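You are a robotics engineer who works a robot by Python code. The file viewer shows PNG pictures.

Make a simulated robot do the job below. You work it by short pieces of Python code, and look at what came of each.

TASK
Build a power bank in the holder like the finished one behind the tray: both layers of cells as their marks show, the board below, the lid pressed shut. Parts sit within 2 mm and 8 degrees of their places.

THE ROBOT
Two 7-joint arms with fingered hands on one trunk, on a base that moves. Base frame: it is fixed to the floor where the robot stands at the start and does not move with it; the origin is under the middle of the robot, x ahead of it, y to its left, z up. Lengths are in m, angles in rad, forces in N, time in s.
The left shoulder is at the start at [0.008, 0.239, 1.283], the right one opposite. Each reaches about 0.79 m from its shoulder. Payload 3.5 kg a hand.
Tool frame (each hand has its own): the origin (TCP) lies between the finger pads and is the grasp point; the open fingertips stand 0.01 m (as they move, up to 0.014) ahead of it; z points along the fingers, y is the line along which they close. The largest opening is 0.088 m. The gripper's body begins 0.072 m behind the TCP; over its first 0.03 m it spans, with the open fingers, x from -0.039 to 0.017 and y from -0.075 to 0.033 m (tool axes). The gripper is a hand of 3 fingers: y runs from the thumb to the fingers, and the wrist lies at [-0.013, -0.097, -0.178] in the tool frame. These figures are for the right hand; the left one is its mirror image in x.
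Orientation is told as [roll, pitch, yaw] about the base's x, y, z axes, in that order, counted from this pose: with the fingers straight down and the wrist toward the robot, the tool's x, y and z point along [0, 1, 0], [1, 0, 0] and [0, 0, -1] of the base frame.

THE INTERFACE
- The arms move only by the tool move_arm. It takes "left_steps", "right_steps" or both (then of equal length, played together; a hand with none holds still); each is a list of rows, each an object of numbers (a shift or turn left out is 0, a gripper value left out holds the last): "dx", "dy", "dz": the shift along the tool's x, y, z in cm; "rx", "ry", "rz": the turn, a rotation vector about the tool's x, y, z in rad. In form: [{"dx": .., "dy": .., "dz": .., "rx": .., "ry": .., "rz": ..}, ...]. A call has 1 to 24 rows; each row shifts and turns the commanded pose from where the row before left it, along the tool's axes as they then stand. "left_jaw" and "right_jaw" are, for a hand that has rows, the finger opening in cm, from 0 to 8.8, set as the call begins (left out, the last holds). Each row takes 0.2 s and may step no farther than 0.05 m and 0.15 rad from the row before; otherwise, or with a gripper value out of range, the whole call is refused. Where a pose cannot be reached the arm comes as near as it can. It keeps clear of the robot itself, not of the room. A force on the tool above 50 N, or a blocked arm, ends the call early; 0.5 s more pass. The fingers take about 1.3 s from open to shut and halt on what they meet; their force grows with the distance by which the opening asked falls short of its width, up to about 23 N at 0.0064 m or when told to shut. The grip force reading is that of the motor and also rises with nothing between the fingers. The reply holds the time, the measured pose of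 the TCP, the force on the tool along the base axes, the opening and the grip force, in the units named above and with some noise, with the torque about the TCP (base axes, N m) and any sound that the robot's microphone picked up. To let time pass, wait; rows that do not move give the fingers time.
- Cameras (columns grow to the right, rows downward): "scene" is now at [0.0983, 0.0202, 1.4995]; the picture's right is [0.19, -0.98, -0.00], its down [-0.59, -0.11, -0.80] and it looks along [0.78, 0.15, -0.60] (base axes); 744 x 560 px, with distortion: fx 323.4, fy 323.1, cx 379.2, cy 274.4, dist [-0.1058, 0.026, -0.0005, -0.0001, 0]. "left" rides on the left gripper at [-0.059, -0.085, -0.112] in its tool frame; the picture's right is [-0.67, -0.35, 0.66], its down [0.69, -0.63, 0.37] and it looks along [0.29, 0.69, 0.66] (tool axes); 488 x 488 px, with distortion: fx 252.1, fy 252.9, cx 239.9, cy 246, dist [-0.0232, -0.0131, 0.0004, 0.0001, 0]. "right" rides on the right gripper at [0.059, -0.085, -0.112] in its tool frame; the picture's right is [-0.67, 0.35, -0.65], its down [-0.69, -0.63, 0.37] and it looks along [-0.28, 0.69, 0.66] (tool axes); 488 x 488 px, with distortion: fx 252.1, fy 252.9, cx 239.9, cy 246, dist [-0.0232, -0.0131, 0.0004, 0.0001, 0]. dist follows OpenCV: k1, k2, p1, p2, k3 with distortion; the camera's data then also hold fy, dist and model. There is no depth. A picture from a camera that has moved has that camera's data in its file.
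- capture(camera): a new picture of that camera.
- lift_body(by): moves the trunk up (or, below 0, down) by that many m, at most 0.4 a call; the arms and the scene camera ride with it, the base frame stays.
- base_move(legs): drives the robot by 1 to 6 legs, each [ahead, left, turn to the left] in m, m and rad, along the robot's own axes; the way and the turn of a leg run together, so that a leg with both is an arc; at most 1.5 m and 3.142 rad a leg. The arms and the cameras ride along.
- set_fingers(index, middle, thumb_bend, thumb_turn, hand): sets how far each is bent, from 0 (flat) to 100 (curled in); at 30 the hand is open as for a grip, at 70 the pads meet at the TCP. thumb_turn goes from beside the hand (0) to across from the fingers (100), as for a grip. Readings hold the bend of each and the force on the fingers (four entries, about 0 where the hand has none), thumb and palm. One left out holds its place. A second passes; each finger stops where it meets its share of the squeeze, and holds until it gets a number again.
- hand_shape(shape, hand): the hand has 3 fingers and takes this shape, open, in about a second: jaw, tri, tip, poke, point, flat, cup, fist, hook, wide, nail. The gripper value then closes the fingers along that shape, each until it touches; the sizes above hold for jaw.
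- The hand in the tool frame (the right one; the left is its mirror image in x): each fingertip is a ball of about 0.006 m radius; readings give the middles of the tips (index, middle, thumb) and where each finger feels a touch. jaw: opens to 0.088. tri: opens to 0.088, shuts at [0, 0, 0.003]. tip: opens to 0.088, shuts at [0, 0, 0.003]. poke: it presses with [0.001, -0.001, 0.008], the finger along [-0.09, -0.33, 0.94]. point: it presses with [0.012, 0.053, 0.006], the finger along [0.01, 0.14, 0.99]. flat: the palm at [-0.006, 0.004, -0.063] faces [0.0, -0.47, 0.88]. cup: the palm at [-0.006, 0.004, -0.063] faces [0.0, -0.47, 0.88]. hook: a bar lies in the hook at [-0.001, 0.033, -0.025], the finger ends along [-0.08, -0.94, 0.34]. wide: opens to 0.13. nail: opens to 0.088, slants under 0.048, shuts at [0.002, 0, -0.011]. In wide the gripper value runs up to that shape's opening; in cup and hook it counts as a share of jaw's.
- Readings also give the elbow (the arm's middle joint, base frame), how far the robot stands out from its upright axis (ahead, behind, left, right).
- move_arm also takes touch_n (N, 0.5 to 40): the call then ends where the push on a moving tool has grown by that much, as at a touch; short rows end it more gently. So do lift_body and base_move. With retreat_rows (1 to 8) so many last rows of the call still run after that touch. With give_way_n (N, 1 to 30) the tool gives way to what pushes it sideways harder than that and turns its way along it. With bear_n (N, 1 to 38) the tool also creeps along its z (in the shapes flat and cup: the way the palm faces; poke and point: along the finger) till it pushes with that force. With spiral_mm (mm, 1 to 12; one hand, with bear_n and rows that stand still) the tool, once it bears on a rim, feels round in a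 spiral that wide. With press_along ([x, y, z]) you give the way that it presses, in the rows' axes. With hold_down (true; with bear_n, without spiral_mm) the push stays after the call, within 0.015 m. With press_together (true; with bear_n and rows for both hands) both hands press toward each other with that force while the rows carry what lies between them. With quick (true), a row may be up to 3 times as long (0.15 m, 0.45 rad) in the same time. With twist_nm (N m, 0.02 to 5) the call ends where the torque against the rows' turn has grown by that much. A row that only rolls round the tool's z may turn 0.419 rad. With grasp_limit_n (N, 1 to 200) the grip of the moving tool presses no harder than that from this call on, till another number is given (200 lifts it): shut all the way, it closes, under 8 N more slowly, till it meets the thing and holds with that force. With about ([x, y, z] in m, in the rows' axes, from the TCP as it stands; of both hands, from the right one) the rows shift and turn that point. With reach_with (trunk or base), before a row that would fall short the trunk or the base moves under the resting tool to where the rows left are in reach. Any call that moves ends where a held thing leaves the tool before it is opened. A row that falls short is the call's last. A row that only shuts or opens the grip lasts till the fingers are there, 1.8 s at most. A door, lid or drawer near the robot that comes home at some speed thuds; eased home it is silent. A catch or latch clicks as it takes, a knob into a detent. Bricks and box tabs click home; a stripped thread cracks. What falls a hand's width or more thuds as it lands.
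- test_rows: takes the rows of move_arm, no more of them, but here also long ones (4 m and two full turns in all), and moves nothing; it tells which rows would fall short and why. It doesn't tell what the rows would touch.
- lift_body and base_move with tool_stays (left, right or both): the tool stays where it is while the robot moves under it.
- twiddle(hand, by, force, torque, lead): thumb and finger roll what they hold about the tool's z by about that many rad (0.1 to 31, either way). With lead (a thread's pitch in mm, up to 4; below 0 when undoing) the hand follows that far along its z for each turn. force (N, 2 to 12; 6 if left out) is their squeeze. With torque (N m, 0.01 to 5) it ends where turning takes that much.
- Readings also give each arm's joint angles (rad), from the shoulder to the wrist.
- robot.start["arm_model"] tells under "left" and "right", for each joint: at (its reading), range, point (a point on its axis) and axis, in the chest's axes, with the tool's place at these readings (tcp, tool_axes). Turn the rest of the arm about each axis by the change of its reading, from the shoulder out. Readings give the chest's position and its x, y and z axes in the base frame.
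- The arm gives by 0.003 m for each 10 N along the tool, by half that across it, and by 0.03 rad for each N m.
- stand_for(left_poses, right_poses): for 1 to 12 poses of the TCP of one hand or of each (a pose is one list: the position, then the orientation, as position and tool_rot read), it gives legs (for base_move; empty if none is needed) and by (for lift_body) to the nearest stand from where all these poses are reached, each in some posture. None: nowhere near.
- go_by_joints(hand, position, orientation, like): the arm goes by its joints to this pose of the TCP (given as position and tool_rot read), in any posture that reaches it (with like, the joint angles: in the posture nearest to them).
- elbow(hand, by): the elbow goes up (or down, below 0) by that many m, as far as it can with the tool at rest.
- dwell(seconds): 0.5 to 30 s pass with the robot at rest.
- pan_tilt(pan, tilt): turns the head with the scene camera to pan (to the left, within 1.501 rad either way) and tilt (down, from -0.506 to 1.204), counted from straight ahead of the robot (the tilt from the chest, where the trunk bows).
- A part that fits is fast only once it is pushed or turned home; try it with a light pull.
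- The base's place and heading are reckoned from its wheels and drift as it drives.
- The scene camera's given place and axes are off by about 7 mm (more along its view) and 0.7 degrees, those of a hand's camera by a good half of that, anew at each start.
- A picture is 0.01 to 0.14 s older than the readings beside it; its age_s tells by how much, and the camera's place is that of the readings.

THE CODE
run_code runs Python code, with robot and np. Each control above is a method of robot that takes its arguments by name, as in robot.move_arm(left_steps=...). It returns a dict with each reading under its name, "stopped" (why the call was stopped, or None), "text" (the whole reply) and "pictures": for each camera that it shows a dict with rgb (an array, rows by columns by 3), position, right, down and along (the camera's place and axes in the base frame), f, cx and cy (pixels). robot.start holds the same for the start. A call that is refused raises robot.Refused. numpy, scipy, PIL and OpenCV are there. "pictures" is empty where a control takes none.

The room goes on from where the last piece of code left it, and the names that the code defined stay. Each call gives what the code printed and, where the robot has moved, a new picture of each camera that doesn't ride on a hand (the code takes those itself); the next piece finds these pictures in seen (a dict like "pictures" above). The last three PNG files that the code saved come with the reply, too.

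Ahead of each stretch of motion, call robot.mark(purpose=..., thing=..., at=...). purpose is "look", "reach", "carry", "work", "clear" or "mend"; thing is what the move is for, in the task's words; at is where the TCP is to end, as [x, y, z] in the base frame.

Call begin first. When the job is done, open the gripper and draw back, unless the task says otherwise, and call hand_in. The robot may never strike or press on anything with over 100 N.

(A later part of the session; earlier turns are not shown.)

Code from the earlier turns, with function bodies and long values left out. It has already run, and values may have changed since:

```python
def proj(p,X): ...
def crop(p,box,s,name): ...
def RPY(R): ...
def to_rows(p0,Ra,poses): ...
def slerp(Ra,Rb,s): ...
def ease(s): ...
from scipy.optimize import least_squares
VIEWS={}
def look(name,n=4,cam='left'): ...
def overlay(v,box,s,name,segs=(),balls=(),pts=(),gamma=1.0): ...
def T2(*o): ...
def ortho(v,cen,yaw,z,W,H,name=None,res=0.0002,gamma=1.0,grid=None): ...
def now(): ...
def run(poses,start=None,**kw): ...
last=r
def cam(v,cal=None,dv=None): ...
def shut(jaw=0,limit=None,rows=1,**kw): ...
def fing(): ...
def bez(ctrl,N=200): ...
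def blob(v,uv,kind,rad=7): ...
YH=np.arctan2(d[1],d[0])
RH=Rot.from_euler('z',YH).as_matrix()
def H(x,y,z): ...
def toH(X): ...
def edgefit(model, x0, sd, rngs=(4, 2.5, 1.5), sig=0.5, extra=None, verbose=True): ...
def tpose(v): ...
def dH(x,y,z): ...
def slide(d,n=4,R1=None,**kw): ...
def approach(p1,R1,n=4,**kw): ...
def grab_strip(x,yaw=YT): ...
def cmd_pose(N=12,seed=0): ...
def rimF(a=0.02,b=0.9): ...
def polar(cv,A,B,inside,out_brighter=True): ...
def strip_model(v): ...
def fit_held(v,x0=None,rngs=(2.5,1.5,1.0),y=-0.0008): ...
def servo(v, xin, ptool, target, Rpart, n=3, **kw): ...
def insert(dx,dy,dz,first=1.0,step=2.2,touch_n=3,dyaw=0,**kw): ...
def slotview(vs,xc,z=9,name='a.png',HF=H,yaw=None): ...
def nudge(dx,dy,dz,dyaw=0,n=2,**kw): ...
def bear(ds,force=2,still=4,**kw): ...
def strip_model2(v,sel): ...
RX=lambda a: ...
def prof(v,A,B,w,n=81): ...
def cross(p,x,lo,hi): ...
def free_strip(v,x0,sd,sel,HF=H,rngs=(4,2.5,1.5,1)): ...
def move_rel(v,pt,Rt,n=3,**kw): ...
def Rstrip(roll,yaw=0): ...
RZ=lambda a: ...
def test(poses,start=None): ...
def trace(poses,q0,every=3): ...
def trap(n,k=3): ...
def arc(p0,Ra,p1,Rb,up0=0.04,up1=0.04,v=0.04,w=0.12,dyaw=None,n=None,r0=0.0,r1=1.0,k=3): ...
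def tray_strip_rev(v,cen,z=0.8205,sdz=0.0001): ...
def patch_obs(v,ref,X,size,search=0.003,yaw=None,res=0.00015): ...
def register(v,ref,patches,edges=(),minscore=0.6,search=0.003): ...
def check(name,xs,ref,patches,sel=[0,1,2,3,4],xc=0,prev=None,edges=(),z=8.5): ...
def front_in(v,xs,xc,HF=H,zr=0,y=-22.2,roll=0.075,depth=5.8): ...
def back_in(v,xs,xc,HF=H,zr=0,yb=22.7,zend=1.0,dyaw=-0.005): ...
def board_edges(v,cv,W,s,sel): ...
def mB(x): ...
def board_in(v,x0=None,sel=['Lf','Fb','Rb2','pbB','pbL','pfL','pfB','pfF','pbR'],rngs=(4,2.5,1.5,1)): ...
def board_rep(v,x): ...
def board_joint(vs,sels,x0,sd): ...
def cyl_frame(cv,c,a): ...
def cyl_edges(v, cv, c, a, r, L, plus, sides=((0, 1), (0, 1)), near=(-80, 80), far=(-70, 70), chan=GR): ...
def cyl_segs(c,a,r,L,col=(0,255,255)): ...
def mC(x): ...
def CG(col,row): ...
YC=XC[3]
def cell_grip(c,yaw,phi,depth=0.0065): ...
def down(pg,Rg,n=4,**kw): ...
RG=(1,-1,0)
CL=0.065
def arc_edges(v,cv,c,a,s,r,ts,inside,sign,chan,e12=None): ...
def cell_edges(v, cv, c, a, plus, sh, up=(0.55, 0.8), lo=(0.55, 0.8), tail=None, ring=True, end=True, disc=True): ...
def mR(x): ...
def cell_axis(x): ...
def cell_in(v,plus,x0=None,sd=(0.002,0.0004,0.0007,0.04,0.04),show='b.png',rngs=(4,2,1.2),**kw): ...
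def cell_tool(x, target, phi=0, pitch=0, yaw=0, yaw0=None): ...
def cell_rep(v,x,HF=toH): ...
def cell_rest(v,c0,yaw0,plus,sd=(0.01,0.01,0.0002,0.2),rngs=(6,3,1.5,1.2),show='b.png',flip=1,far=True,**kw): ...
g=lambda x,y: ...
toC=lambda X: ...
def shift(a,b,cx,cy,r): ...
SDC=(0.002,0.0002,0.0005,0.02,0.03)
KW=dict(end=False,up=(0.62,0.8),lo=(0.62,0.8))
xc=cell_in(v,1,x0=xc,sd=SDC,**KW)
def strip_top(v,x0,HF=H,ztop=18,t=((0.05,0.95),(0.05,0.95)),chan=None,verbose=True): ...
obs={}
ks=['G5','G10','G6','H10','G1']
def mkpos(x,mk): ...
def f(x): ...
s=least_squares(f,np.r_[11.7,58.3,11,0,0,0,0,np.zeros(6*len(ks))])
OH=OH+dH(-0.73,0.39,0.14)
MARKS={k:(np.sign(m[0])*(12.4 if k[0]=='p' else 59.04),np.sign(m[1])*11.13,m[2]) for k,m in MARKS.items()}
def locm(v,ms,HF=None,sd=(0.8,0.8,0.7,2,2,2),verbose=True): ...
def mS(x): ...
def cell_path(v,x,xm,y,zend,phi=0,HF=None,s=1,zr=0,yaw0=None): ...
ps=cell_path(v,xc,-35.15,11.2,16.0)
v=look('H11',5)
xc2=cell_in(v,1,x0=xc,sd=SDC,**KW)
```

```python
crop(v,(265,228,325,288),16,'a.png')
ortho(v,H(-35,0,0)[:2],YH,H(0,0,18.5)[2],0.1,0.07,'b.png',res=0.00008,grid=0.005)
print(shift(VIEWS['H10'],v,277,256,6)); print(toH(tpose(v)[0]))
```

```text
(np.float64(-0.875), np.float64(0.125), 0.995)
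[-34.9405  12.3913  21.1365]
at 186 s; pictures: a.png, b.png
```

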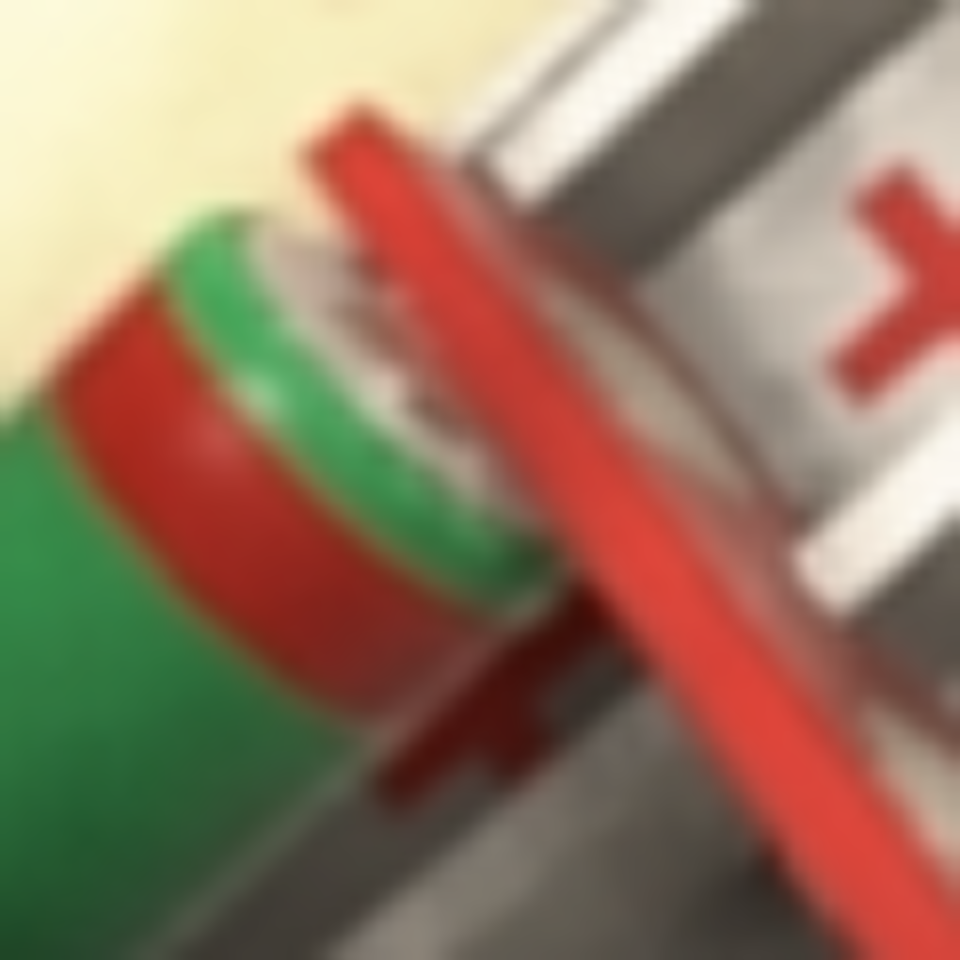

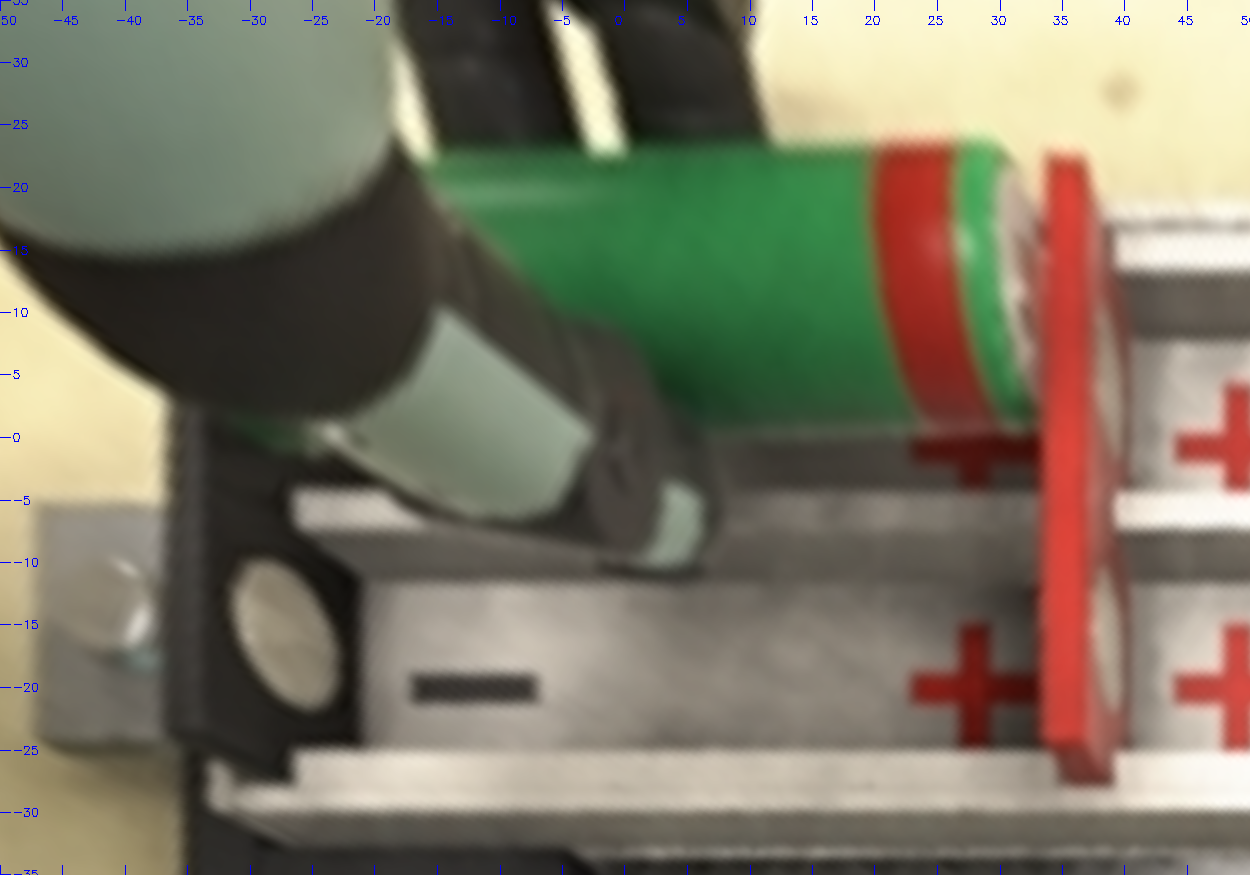

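```python
insert(0,-0.2,2.4,first=1.2,step=1.2,touch_n=3); fing()
robot.mark(purpose='clear',thing='cell',at=H(-40,11,45).round(4).tolist())
shut(2.05); fing()
v=look('H12',5); locm(v,['pl_fr','pl_br','mi_fl','mi_fr','mi_br'])
overlay(v,(205,210,345,350),7,'a.png',segs=cyl_segs(H(-35.6,11.2,9),RH[:,0],0.009,CL))
```

```text
t 187.2 stop: stopped in row 2 (left hand): the force on the tool changed by as much as was asked; the commanded pose now lies on the row's line, as far along as the tool got p [0.342  0.6578 0.8315] rpy [0.0168 0.0014 1.5102] F [0.1, -0.8, 0.0] M [-0.01, 0.03, 0.0] w 0.0117 g 6.3 elb [0.0763, 0.7008, 1.0254]
   > left_touch: [[-0.0051, 0.0079, 0.0033], [0.0104, 0.0084, 0.0036], [0.0004, -0.0095, 0.0029]]
   > stopped in row 2 (left hand): the force on the tool changed by as much as was asked; the commanded pose now lies on the row's line, as far along as the tool got
moved [-0.51 -0.25  0.11] at [-34.3  12.   20.6]
tips [[-0.0051, 0.0107, 0.0031], [0.0099, 0.0119, 0.0037], [0.0001, -0.0144, 0.0032]] ff [4.3, 1.9, 0.0, 0.0, 6.2, 0.0] q [0.956, 0.679, -1.197, 1.986, 1.389, -2.447, 2.958]
t 188.7 stop: None p [0.3412 0.6573 0.8304] rpy [ 0.0196 -0.0002  1.5106] F [0.7, 0.0, 0.3] M [0.03, 0.02, 0.02] w 0.0202 g 0.1 elb [0.078, 0.7004, 1.0263]
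   > left_mean force: [-0.12, 0.02, 0.69]
tips [[-0.0048, 0.0164, 0.0031], [0.0096, 0.0163, 0.0028], [0.001, -0.0191, 0.0035]] ff [0.0, 0.1, 0.0, 0.0, 0.1, 0.0] q [0.956, 0.675, -1.197, 1.983, 1.386, -2.443, 2.955]
dv [0.09 0.86 0.72] [-0.3 -0.3 -0.1] [[-0.1, 0.0], [0.6, 0.2], [-0.1, -0.0], [-0.3, 0.0], [0.2, -0.4]]
at 189 s; pictures: scene, a.png
```

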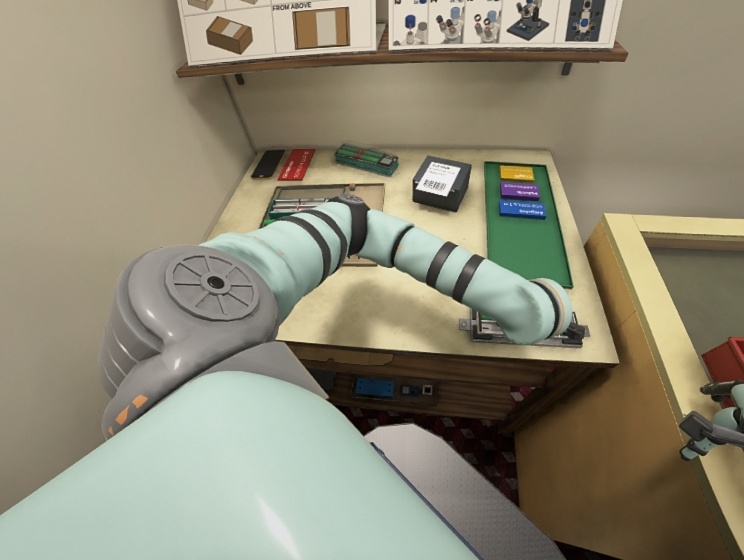

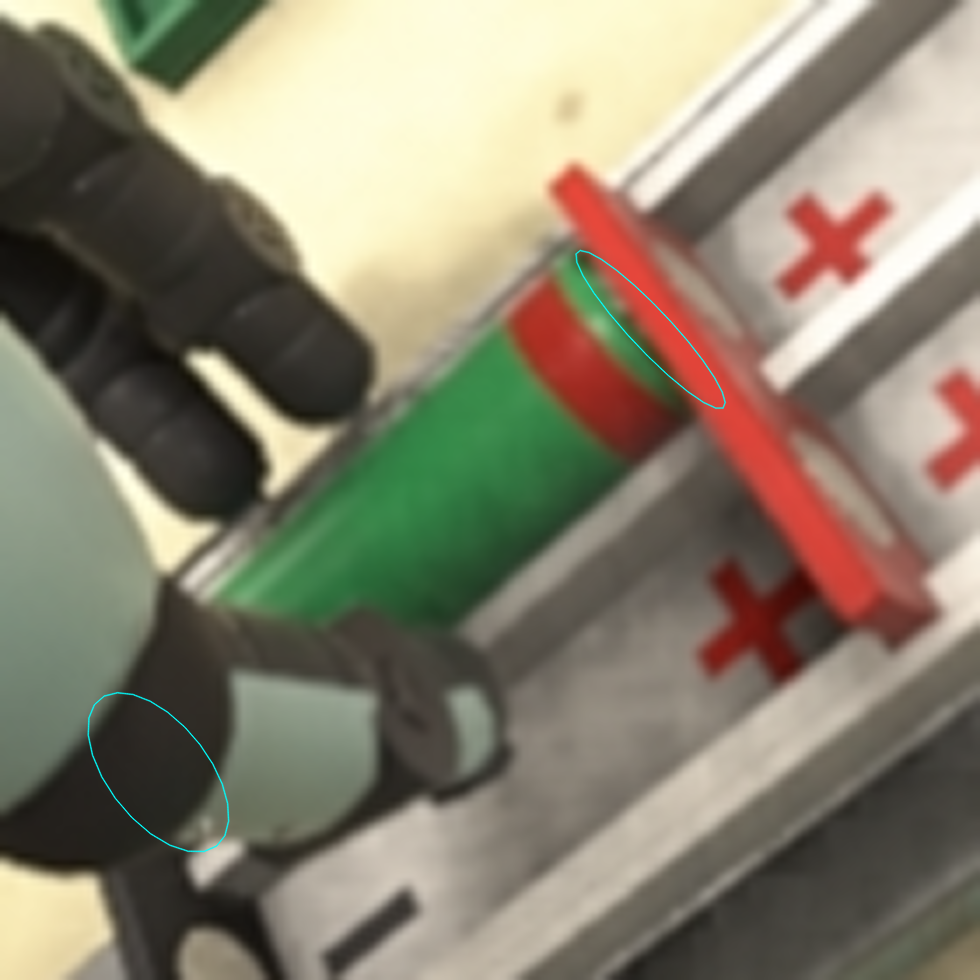

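```python
slide([0,0,0.028],n=3)
v=look('H13',5); locm(v,['pl_fr','pl_br','mi_fl','mi_fr','mi_br'])
overlay(v,(205,230,365,390),6,'a.png',segs=cyl_segs(H(-35.6,11.2,9),RH[:,0],0.009,CL))
pg,Rg=cell_grip(CG(1,0),-np.pi/2+YC,-0.03,depth=0.0055)
p,R,_=cmd_pose(); dy=RPY(Rg)[2]-RPY(R)[2]; print(dy)
ps=arc(p,R,pg+[0,0,0.018],Rg,0.03,0.05,dyaw=dy,n=24); test(ps,(p,R)); trace(ps,np.array(last['left_joint angles']),4)
```

```text
t 189.7 stop: None p [0.3421 0.657  0.8589] rpy [0.0176 0.0025 1.5123] F [-0.4, -0.9, 0.7] M [-0.01, -0.02, 0.01] w 0.0204 g 0.0 elb [0.0733, 0.6893, 1.0084]
dv [-0.13  0.8   1.2 ] [-0.1  0.1 -0.9] [[0.0, 0.2], [0.1, 0.3], [-0.3, -0.2], [-0.1, -0.1], [0.1, -0.2]]
-3.1131289057812133
left hand would fall short: row 15, 16, 17, 18, 20 (row 15: joint 5 at its end (1 is at the shoulder); short by 0.023 m and 0.122 rad; another posture of the arm reaches the last pose; with reach_with the robot looks for a place from which the rows are in reach)

0 [ 0.85  0.66 -1.01  2.05  1.45 -2.63  2.91] 0.0 0.0 elb [0.06 0.69 1.01] wr [0.32 0.56 1.04]
4 [ 0.68  1.13 -0.94  2.35  1.01 -1.8   2.03] 0.0 0.0 elb [-0.07  0.71  1.07] wr [0.2  0.61 1.05]
8 [ 0.49  1.74 -0.96  2.32  0.85 -0.59  1.02] 0.0 0.0 elb [-0.17  0.68  1.21] wr [0.07 0.7  1.06]
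12 [ 0.42  1.92 -1.05  1.98  2.8  -0.57 -1.46] 0.0 0.0 elb [-0.18  0.66  1.26] wr [-0.03  0.79  1.06]
16 [ 1.26  1.89 -1.94  1.7   2.81 -1.14 -1.83] 0.008 0.11 elb [-0.17  0.67  1.26] wr [-0.07  0.85  1.06]
20 [ 0.08  1.52 -0.42  1.13  2.73 -2.09 -1.98] 0.0 0.0 elb [-0.19  0.66  1.15] wr [-0.14  0.92  1.03]
23 [ 0.15  1.44 -0.44  1.    2.58 -2.21 -2.18] 0.0 0.0 elb [-0.18  0.67  1.13] wr [-0.15  0.93  1.01]
at 190 s; pictures: scene, a.png
```

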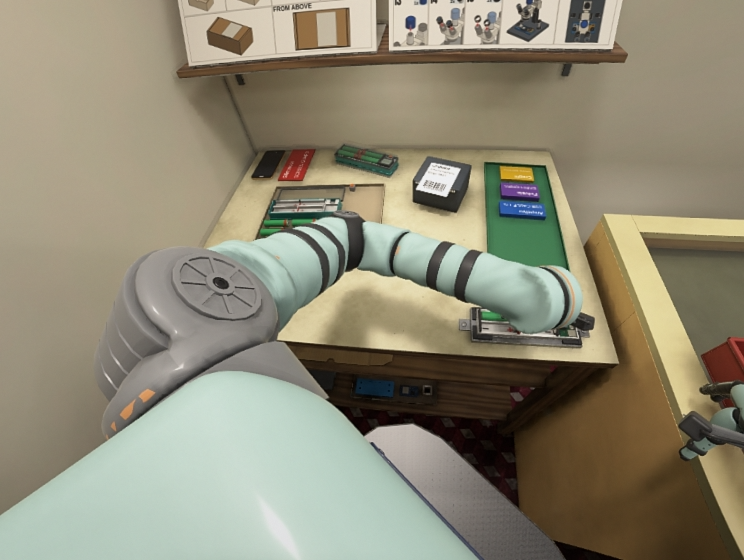

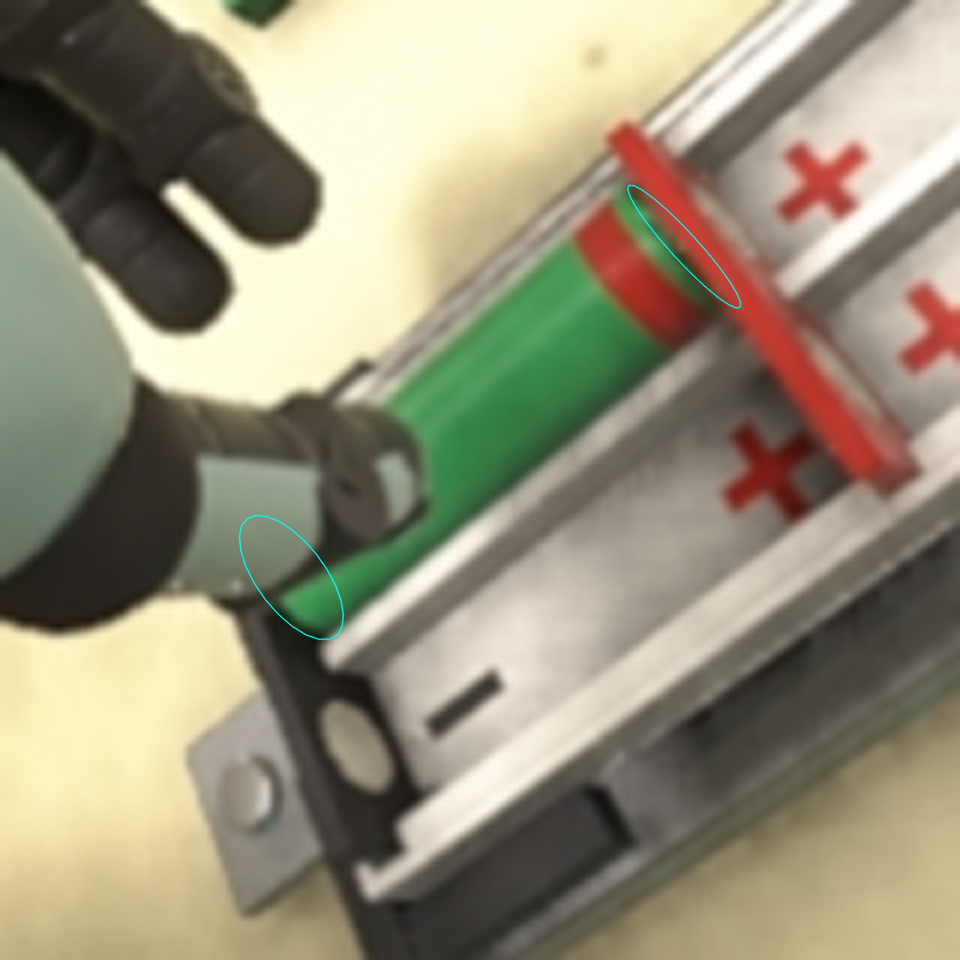

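```python
def arc2(p0,Ra,p1,Rb,dyaw,n,up0=0.03,up1=0.05,pe=1.0,ps_=0.0,r0=0.0,r1=1.0,k=2,side=(0,0,0)):
    side=np.array(side,float); c=bez([p0,p0+[0,0,up0]+side,p1+np.array([0,0,up1])+side,p1]); s=np.r_[0,np.cumsum(np.linalg.norm(np.diff(c,axis=0),axis=1))]
    Rc=RZ(-dyaw)@Rb; out=[]
    def prof(t,a,b):
        u=np.clip((t-a)/(b-a),0,1); e=min(0.5,k/n/(b-a))
        return (u*u/(2*e) if u<e else (1-e)-(1-u)**2/(2*e) if u>1-e else u-e/2)/(1-e)
    for i in range(1,n+1):
        u=prof(i/n,ps_,pe); w=prof(i/n,r0,r1)
        out.append((np.array([np.interp(u*s[-1],s,c[:,j]) for j in range(3)]),RZ(dyaw*w)@slerp(Ra,Rc,w)))
    return out
def tst(ps,start):
    rows=to_rows(*start,ps); mr=max(np.linalg.norm([r.get(k,0) for k in('rx','ry','rz')]) for r in rows); ms=max(np.linalg.norm([r.get(k,0) for k in('dx','dy','dz')]) for r in rows)
    t=robot.test_rows(left_steps=rows)['text'].split('left fingertips')[0].strip()[:170]; return round(mr,3),round(ms,2),t
q0=np.array(last['left_joint angles'])
for pe,side in((0.6,(0,0,0)),(0.7,(0,0,0)),(0.8,(0,0,0)),(0.7,(0,-0.04,0)),(0.7,(0,0.04,0))):
    ps=arc2(p,R,pg+[0,0,0.018],Rg,dy,24,pe=pe,side=side); print(pe,side,tst(ps,(p,R))); 
    if side==(0,0,0): trace(ps,q0,3)
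```

```text
0.6 (0, 0, 0) (np.float64(0.142), np.float64(4.46), 'every row is in reach')
0 [ 0.85  0.67 -1.    2.07  1.46 -2.64  2.92] 0.0 0.0 elb [0.06 0.69 1.01] wr [0.32 0.56 1.04]
3 [ 0.59  1.25 -0.88  2.41  0.99 -1.77  2.09] 0.0 0.0 elb [-0.1   0.71  1.09] wr [0.17 0.62 1.06]
6 [ 0.3   1.93 -0.94  2.34  0.45 -0.5   1.56] 0.0 0.0 elb [-0.18  0.66  1.26] wr [0.01 0.7  1.06]
9 [ 0.66  2.04 -1.55  1.91  0.07  0.46  0.96] 0.0 0.0 elb [-0.19  0.63  1.29] wr [-0.12  0.78  1.05]
12 [ 0.56  1.82 -1.62  1.22 -0.28  1.27  0.4 ] 0.0 0.0 elb [-0.19  0.67  1.23] wr [-0.24  0.86  1.03]
15 [ 0.62  1.66 -1.64  0.95 -0.64  1.61  0.05] 0.0 0.0 elb [-0.17  0.68  1.19] wr [-0.23  0.9   1.01]
18 [ 0.74  1.61 -1.67  0.9  -0.97  1.77 -0.24] 0.0 0.0 elb [-0.15  0.7   1.18] wr [-0.2   0.93  1.01]
21 [ 0.85  1.6  -1.71  0.98 -1.25  1.78 -0.47] 0.0 0.0 elb [-0.14  0.7   1.18] wr [-0.16  0.93  1.01]
23 [ 0.88  1.61 -1.72  1.02 -1.33  1.77 -0.53] 0.0 0.0 elb [-0.14  0.7   1.19] wr [-0.15  0.93  1.01]
0.7 (0, 0, 0) (np.float64(0.142), np.float64(3.73), 'every row is in reach')
0 [ 0.85  0.66 -1.    2.06  1.46 -2.64  2.92] 0.0 0.0 elb [0.06 0.69 1.01] wr [0.32 0.56 1.04]
3 [ 0.64  1.17 -0.91  2.38  1.03 -1.86  2.13] 0.0 0.0 elb [-0.08  0.71  1.07] wr [0.19 0.61 1.05]
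6 [ 0.38  1.79 -0.9   2.38  0.66 -0.73  1.47] 0.0 0.0 elb [-0.18  0.67  1.22] wr [0.05 0.68 1.06]
9 [ 0.09  2.04 -0.9   2.06  0.24  0.24  1.03] 0.0 0.0 elb [-0.18  0.65  1.29] wr [-0.06  0.76  1.05]
12 [ 0.02  1.95 -0.94  1.58 -0.26  0.97  0.66] 0.0 0.0 elb [-0.19  0.65  1.26] wr [-0.16  0.84  1.04]
15 [ 0.2   1.65 -1.    0.97 -0.88  1.64  0.17] 0.0 0.0 elb [-0.19  0.67  1.18] wr [-0.23  0.9   1.02]
18 [ 0.39  1.58 -1.1   0.89 -1.25  1.86 -0.18] 0.0 0.0 elb [-0.17  0.68  1.16] wr [-0.2   0.93  1.01]
21 [ 0.5   1.58 -1.17  0.97 -1.51  1.91 -0.44] 0.0 0.0 elb [-0.16  0.69  1.17] wr [-0.16  0.93  1.01]
23 [ 0.53  1.59 -1.19  1.02 -1.58  1.9  -0.51] 0.0 0.0 elb [-0.16  0.69  1.17] wr [-0.15  0.93  1.01]
0.8 (0, 0, 0) (np.float64(0.142), np.float64(3.21), "left hand would fall short: row 10, 14, 15, 16, 17, 18, 19, 21 (row 10: the arm can't take that pose from this posture; short by 0.008 m and 0.035 rad; another posture of")
0 [ 0.85  0.66 -1.01  2.06  1.45 -2.64  2.92] 0.0 0.0 elb [0.06 0.69 1.01] wr [0.32 0.56 1.04]
3 [ 0.67  1.11 -0.93  2.35  1.05 -1.92  2.15] 0.0 0.0 elb [-0.07  0.71  1.06] wr [0.2  0.61 1.05]
6 [ 0.45  1.67 -0.89  2.39  0.76 -0.9   1.47] 0.0 0.0 elb [-0.17  0.68  1.19] wr [0.08 0.67 1.06]
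9 [ 0.6   1.97 -1.28  2.18  1.97 -0.13 -0.52] 0.001 0.01 elb [-0.19  0.65  1.27] wr [-0.02  0.74  1.06]
12 [ 1.82  2.05 -2.52  1.82  2.81 -0.77 -1.58] 0.006 0.04 elb [-0.21  0.63  1.26] wr [-0.1   0.81  1.06]
15 [ 1.78  2.02 -2.52  1.59  2.81 -1.12 -1.87] 0.023 0.17 elb [-0.2   0.64  1.26] wr [-0.15  0.84  1.07]
18 [ 0.05  1.41 -0.31  0.88  2.76 -2.12 -1.86] 0.0 0.0 elb [-0.19  0.66  1.12] wr [-0.2   0.93  1.01]
21 [ 0.12  1.4  -0.34  0.95  2.61 -2.26 -2.05] 0.0 0.0 elb [-0.18  0.67  1.12] wr [-0.16  0.93  1.01]
23 [ 0.12  1.4  -0.33  1.    2.55 -2.28 -2.12] 0.0 0.0 elb [-0.18  0.67  1.12] wr [-0.15  0.93  1.01]
0.7 (0, -0.04, 0) (np.float64(0.142), np.float64(3.79), 'every row is in reach')
0.7 (0, 0.04, 0) (np.float64(0.142), np.float64(3.79), 'left hand would fall short: row 12, 13, 14, 15, 16, 17, 18, 19 (row 12: joint 3, 5 at its end (1 is at the shoulder); short by 0.034 m and 0.122 rad; another posture of t')
at 190 s; pictures: scene
```

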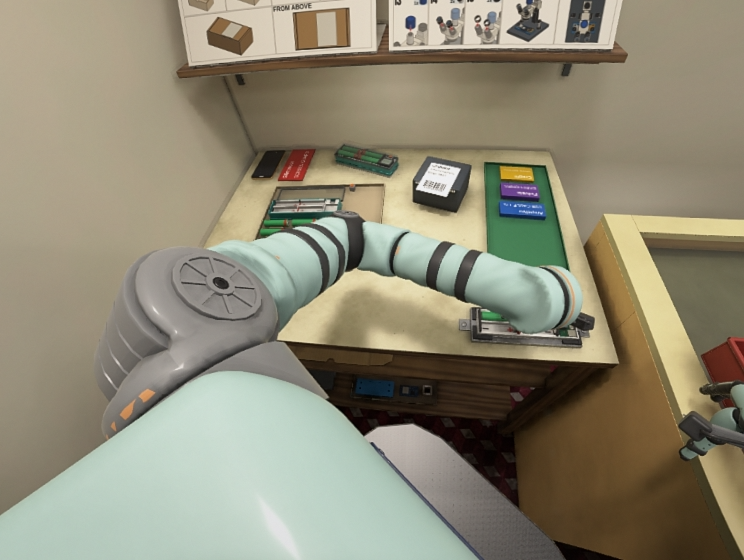

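```python
def turn_path(p,R,p1,R1,dy,n=24,pe=0.7,side=(0,-0.04,0),drop=0.02,up0=0.03,up1=0.02):
    ps=arc2(p,R,p1+[0,0,drop],R1,dy,n,pe=pe,side=side,up0=up0,up1=up1)
    return [(q-[0,0,drop*ease(np.clip(((i+1)/n-pe+0.1)/(1.1-pe),0,1))],Q) for i,(q,Q) in enumerate(ps)]
ps=turn_path(p,R,pg+[0,0,0.018],Rg,dy); r=tst(ps,(p,R)); print(r)
if r[2].startswith('every'):
    robot.mark(purpose='reach',thing='cell',at=pg.round(4).tolist())
    run(ps,(p,R),left_jaw=2.1); fing()
    v=look('I1',4); crop(v,(0,0,488,488),2,'a.png')
    xd=cell_rest(v,CG(1,0),YC,1,sd=(0.003,0.003,0.00002,0.01),up=(0.6,0.95),lo=(0.6,0.95),far=False,flip=-1,ring=False,rngs=(4,2,1.2))
```

```text
(np.float64(0.142), np.float64(3.75), 'every row is in reach')
t 196.1 stop: None p [-0.1651  0.8397  0.8325] rpy [ 0.002   0.0289 -1.6061] F [1.0, -0.2, 0.5] M [0.03, 0.0, 0.01] w 0.0203 g 0.0 elb [-0.1272, 0.7117, 1.2026]
tips [[-0.0048, 0.0164, 0.0031], [0.0097, 0.016, 0.0025], [-0.0002, -0.0171, 0.0016]] ff [0.1, 0.0, 0.0, 0.0, 0.0, 0.1] q [1.157, 1.602, -2.131, 1.058, -1.157, 1.682, -0.548]
cell [-0.1642  0.8404  0.8104 -0.0359] 56
at 196 s; pictures: scene, a.png, b.png
```

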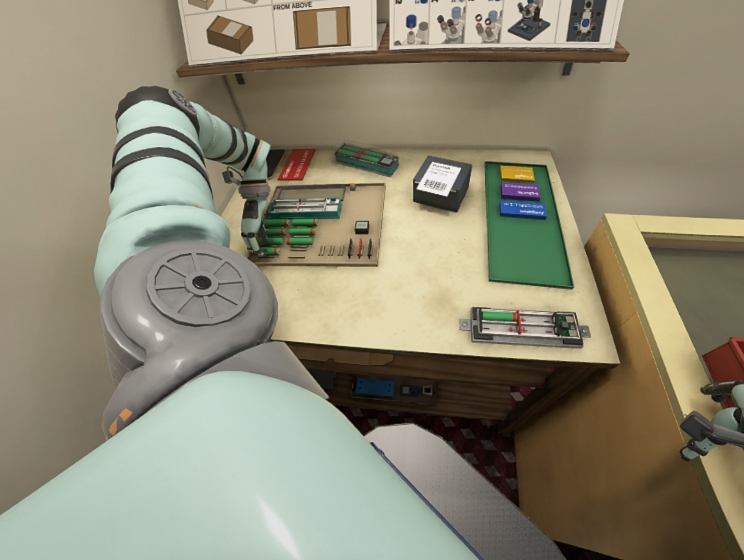

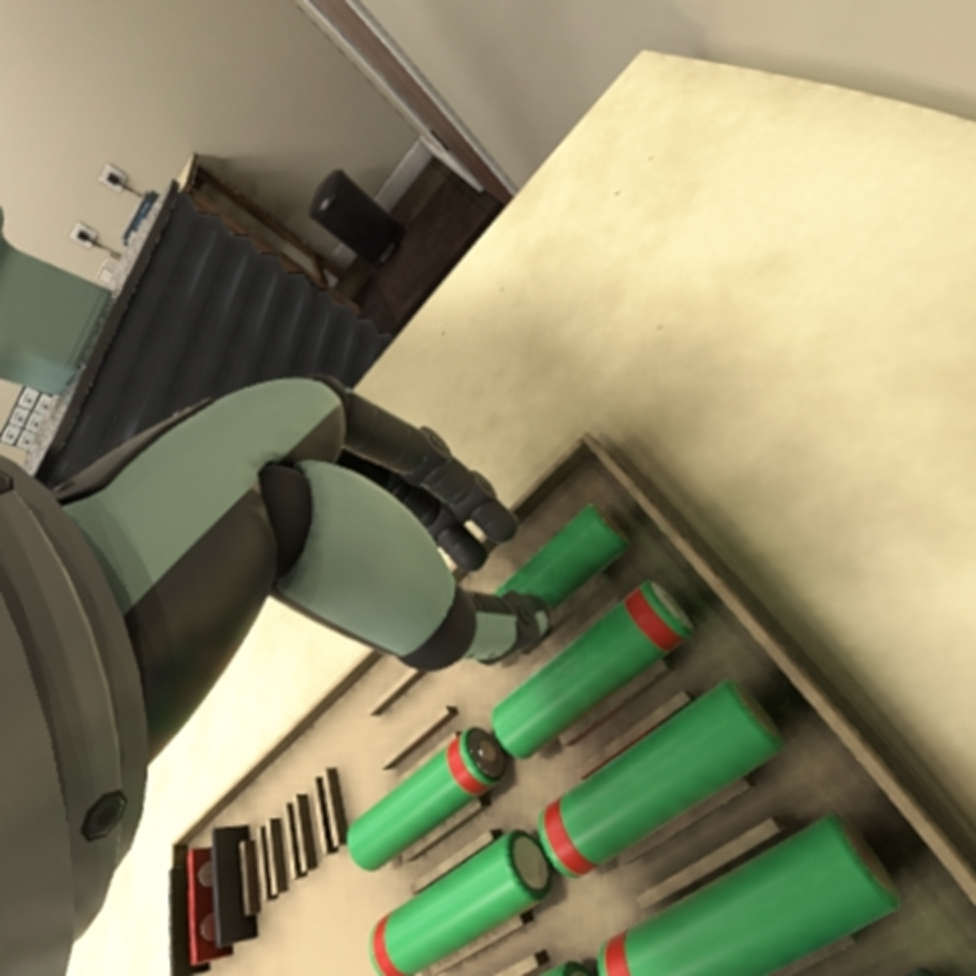

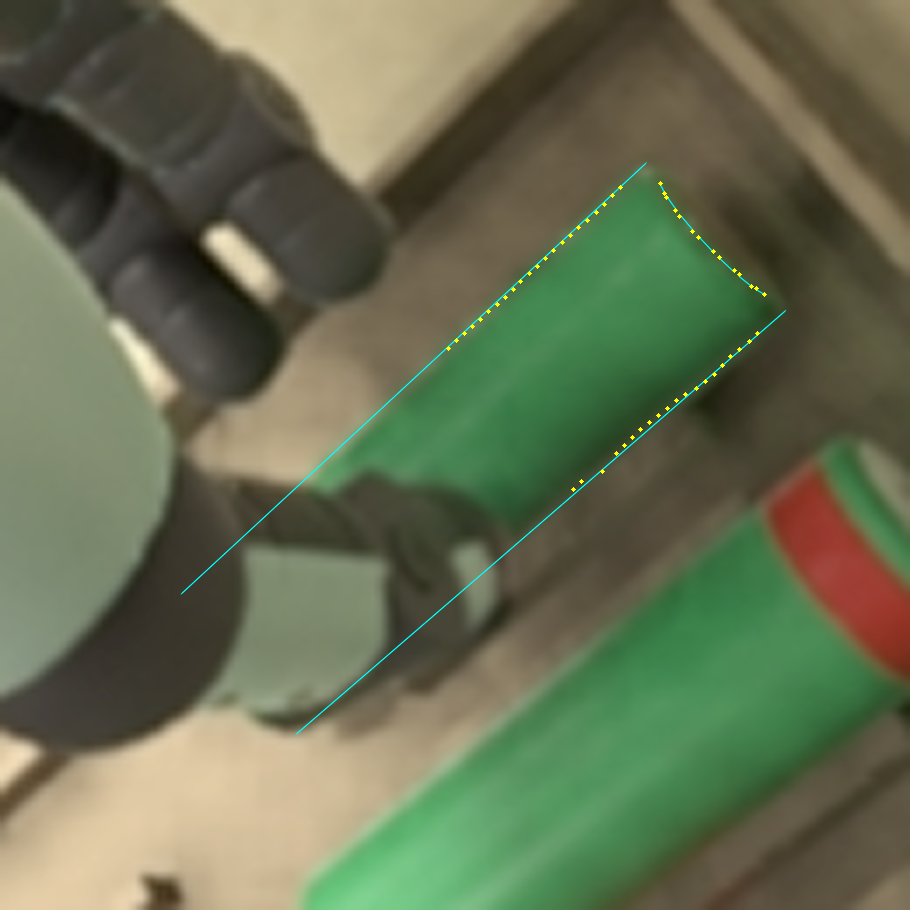

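```python
def lower(pg,Rg,touch_n=2,ss=(0.3,0.58,0.78,0.9,1),**kw):
    p,R=now(); run([(p+(pg-p)*[min(1,2*s),min(1,2*s),s],slerp(R,Rg,min(1,2*s))) for s in ss],(p,R),touch_n=touch_n,**kw); fing()
def in_tool(X):
    p,R=now(); return (R.T@(np.array(X)-p)*1000).round(2)
pg,Rg=cell_grip(xd[:3],-np.pi/2+YC,-0.03,depth=0.0046); print(pg)
lower(pg,Rg); print(in_tool(xd[:3]))
v=look('I2',4)
xd2=cell_rest(v,xd[:3],YC,1,sd=(0.003,0.003,0.00002,0.01),up=(0.6,0.95),lo=(0.6,0.95),far=False,flip=-1,ring=False,rngs=(4,2,1.2)); print(in_tool(xd2[:3]))
```

```text
[-0.1652  0.8405  0.815 ]
t 197.8 stop: stopped in row 5 (left hand): the force on the tool changed by as much as was asked; the commanded pose now lies on the row's line, as far along as the tool got p [-0.1635  0.8401  0.817 ] rpy [ 0.0003  0.0273 -1.6062] F [-0.3, -0.9, 0.3] M [0.01, 0.0, -0.01] w 0.0206 g 0.2 elb [-0.1224, 0.7141, 1.1889]
   > left_touch: [-, -, [-0.0034, -0.0229, 0.004]]
   > stopped in row 5 (left hand): the force on the tool changed by as much as was asked; the commanded pose now lies on the row's line, as far along as the tool got
tips [[-0.0048, 0.0164, 0.0031], [0.0097, 0.016, 0.0025], [-0.0003, -0.0155, 0.0025]] ff [0.1, 0.0, 0.0, 0.0, 1.4, 0.0] q [1.103, 1.557, -2.117, 1.011, -1.114, 1.66, -0.56]
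[-0.64 -0.06  6.67]
cell [-0.1627  0.8403  0.8104 -0.0343] 41
[0.88 0.03 6.67]
at 198 s; pictures: scene, b.png
```

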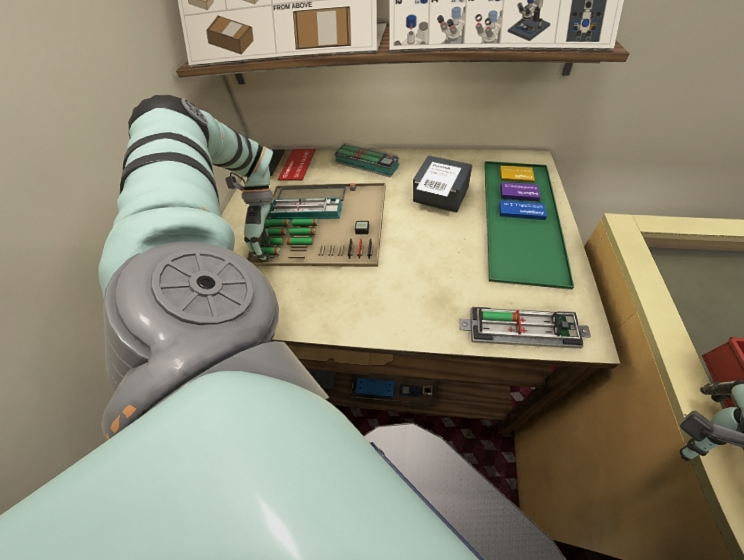

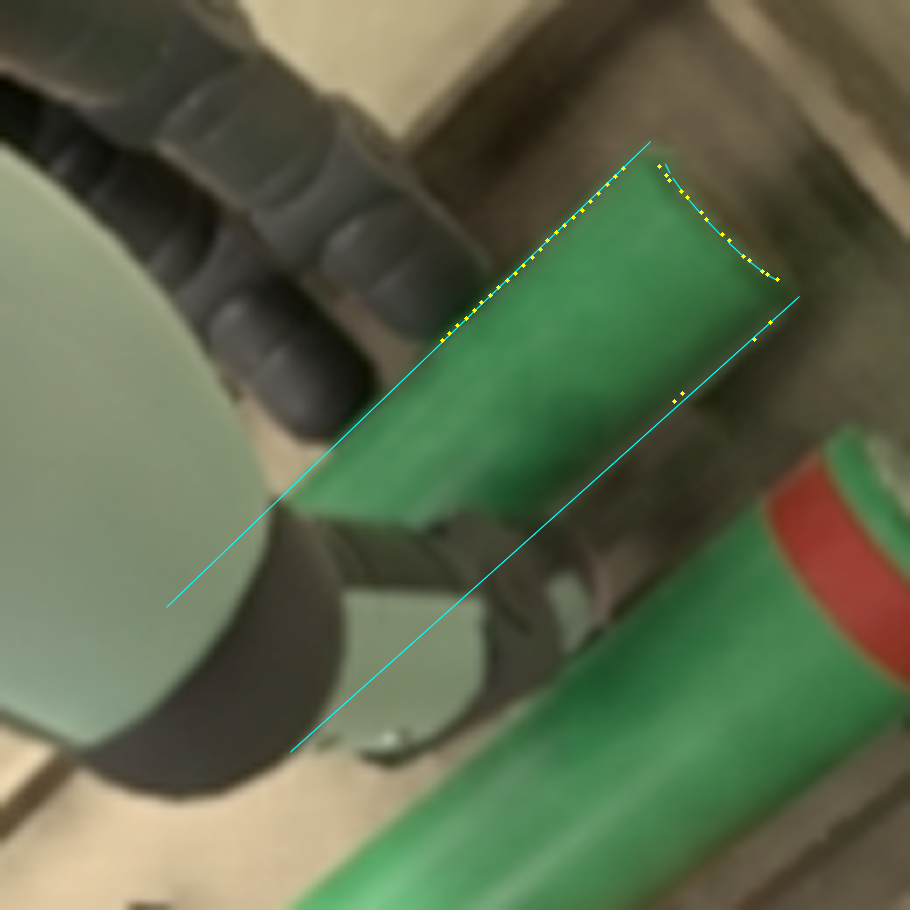

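```python
p,R=now()
run([(p+[0,-0.001,-0.0005],R),(p+[0,-0.0013,-0.0022],R)],(p,R),touch_n=3); fing(); print(in_tool(xd2[:3]))
```

```text
t 198.9 stop: stopped in row 2 (left hand): the force on the tool changed by as much as was asked; the commanded pose now lies on the row's line, as far along as the tool got p [-0.1634  0.8396  0.8169] rpy [ 0.0024  0.0299 -1.6048] F [0.4, -0.7, -0.4] M [0.01, 0.06, -0.01] w 0.0194 g 0.0 elb [-0.1219, 0.7132, 1.1911]
   > left_touch: [-, -, [-0.0032, -0.0236, 0.0053]]
   > stopped in row 2 (left hand): the force on the tool changed by as much as was asked; the commanded pose now lies on the row's line, as far along as the tool got
tips [[-0.0048, 0.0164, 0.0031], [0.0097, 0.016, 0.0025], [-0.0004, -0.0165, 0.0035]] ff [0.0, 0.0, 0.1, 0.1, 1.2, 0.1] q [1.103, 1.56, -2.117, 1.018, -1.115, 1.656, -0.555]
[ 0.68 -0.48  6.49]
at 199 s; pictures: scene
```

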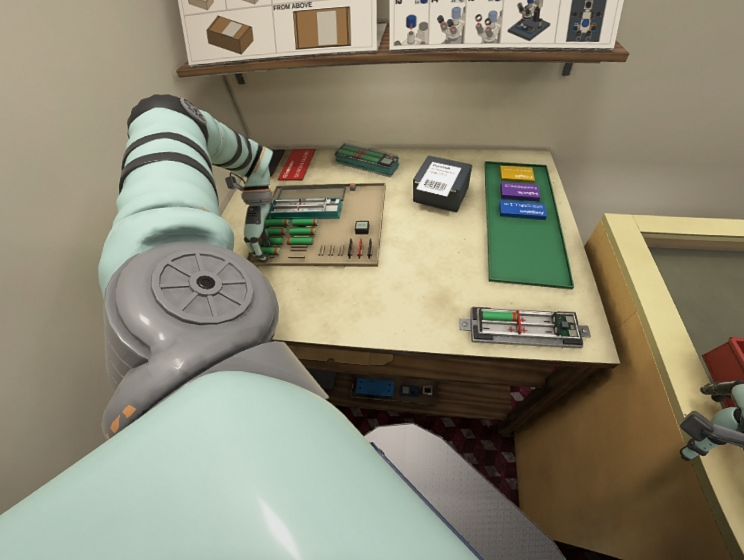

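```python
p,R=now()
run([(p+[0,-0.0006,-0.0004],R),(p+[0,-0.0008,-0.0019],R)],(p,R),left_jaw=1.78); fing(); print(in_tool(xd2[:3]))
v=look('I3',4)
xd3=cell_rest(v,xd2[:3],YC,1,sd=(0.003,0.003,0.00002,0.01),up=(0.6,0.95),lo=(0.6,0.95),far=False,flip=-1,ring=False,rngs=(4,2,1.2)); print(in_tool(xd3[:3]))
```

```text
t 200.0 stop: None p [-0.1645  0.8395  0.8169] rpy [-0.0039  0.0351 -1.6051] F [0.5, 1.5, 3.5] M [0.12, 0.05, -0.01] w 0.019 g 0.1 elb [-0.1243, 0.7147, 1.1927]
   > left_touch: [-, [0.0099, 0.0131, 0.0085], [-0.0032, -0.02, 0.0096]]
tips [[-0.0051, 0.0151, 0.0028], [0.01, 0.0147, 0.0031], [-0.0004, -0.0165, 0.0035]] ff [0.0, 0.4, 0.1, 0.1, 4.0, 0.0] q [1.107, 1.566, -2.115, 1.031, -1.119, 1.641, -0.538]
[ 1.83 -0.56  6.48]
cell [-0.1638  0.8409  0.8104 -0.0359] 49
[ 0.69 -1.16  6.51]
at 200 s; pictures: scene, b.png
```

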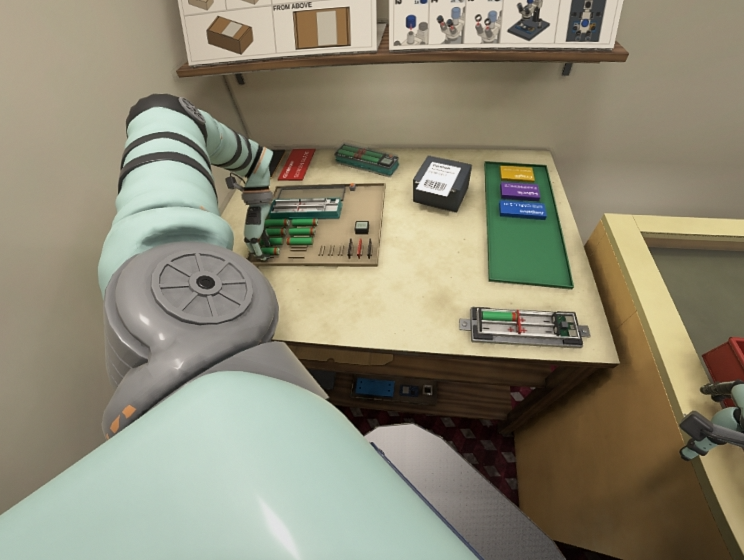

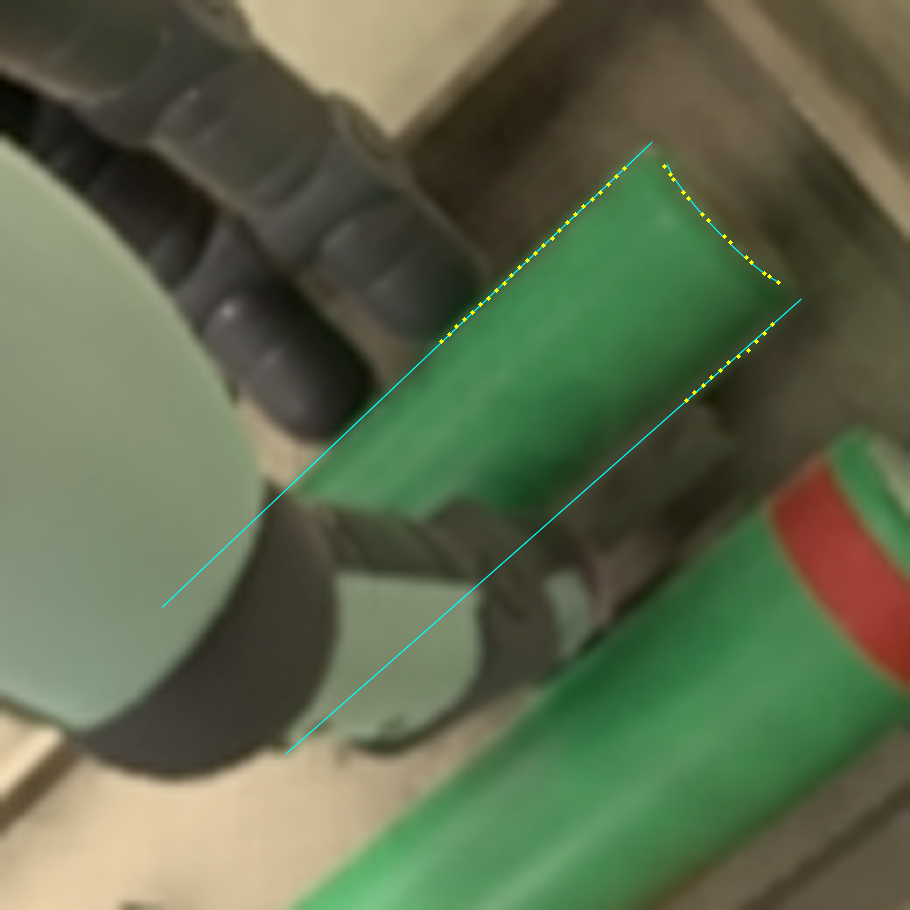

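```python
p,R=now()
run([(p+[0,0,0.0007],R),(p+[0,0,0.0012],R),(p+[0,0,0.0012],R)],(p,R),left_jaw=0,grasp_limit_n=5); fing()
v=look('I4',4)
robot.mark(purpose='carry',thing='cell',at=H(35,11,20).round(4).tolist())
slide([0,0,0.008],n=2); fing()
v=look('I5',4)
KWM=dict(end=False,up=(0.62,0.95),lo=(0.62,0.95),ring=False)
for k in('I4','I5'): xc=cell_in(VIEWS[k],-1,x0=[0.001,-0.0005,0.006,-0.018,0],sd=(0.002,0.00005,0.002,0.005,0.03),**KWM)
for k in('H3','H4','H9'): cell_in(VIEWS[k],1,x0=[0.001,-0.0005,0.006,-0.018,0],sd=(0.002,0.00005,0.002,0.005,0.03),show=None,**KW)
```

```text
t 200.9 stop: None p [-0.1633  0.8377  0.817 ] rpy [-0.0034  0.0294 -1.6061] F [0.6, -0.9, 2.2] M [-0.05, -0.03, -0.04] w 0.0133 g 5.1 elb [-0.1243, 0.7147, 1.1927]
   > left_touch: [[-0.0052, 0.008, 0.0056], [0.0115, 0.0111, 0.0093], [-0.0001, -0.0097, 0.0042]]
tips [[-0.0053, 0.0122, 0.0039], [0.0091, 0.0128, 0.0029], [0.0004, -0.0144, 0.004]] ff [3.3, 2.8, 0.0, 0.0, 4.3, 0.0] q [1.107, 1.566, -2.115, 1.033, -1.121, 1.646, -0.539]
t 201.7 stop: None p [-0.1657  0.8388  0.8246] rpy [-0.0049  0.0333 -1.6052] F [-0.3, 0.1, -1.3] M [0.02, 0.01, 0.01] w 0.0133 g 5.0 elb [-0.1283, 0.7156, 1.1958]
   > left_touch: [[-0.0051, 0.007, 0.0046], [0.0088, 0.0072, 0.0044], [-0.0002, -0.0094, 0.004]]
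tips [[-0.0048, 0.0117, 0.0035], [0.0094, 0.0119, 0.0026], [0.0001, -0.0125, 0.0022]] ff [2.3, 1.1, 0.1, 0.0, 3.4, 0.0] q [1.129, 1.585, -2.117, 1.051, -1.141, 1.658, -0.532]
cell in tool [ 1.22 -0.5   7.72] [-0.019  0.023] 41
cell in tool [ 0.93 -0.49  9.31] [-0.016 -0.017] 49
cell in tool [ 0.81 -0.48  5.14] [-0.016 -0.012] 74
cell in tool [ 1.11 -0.5   6.67] [-0.018 -0.001] 74
cell in tool [ 0.9  -0.5   3.35] [-0.018 -0.015] 74
at 202 s; pictures: scene, b.png
```

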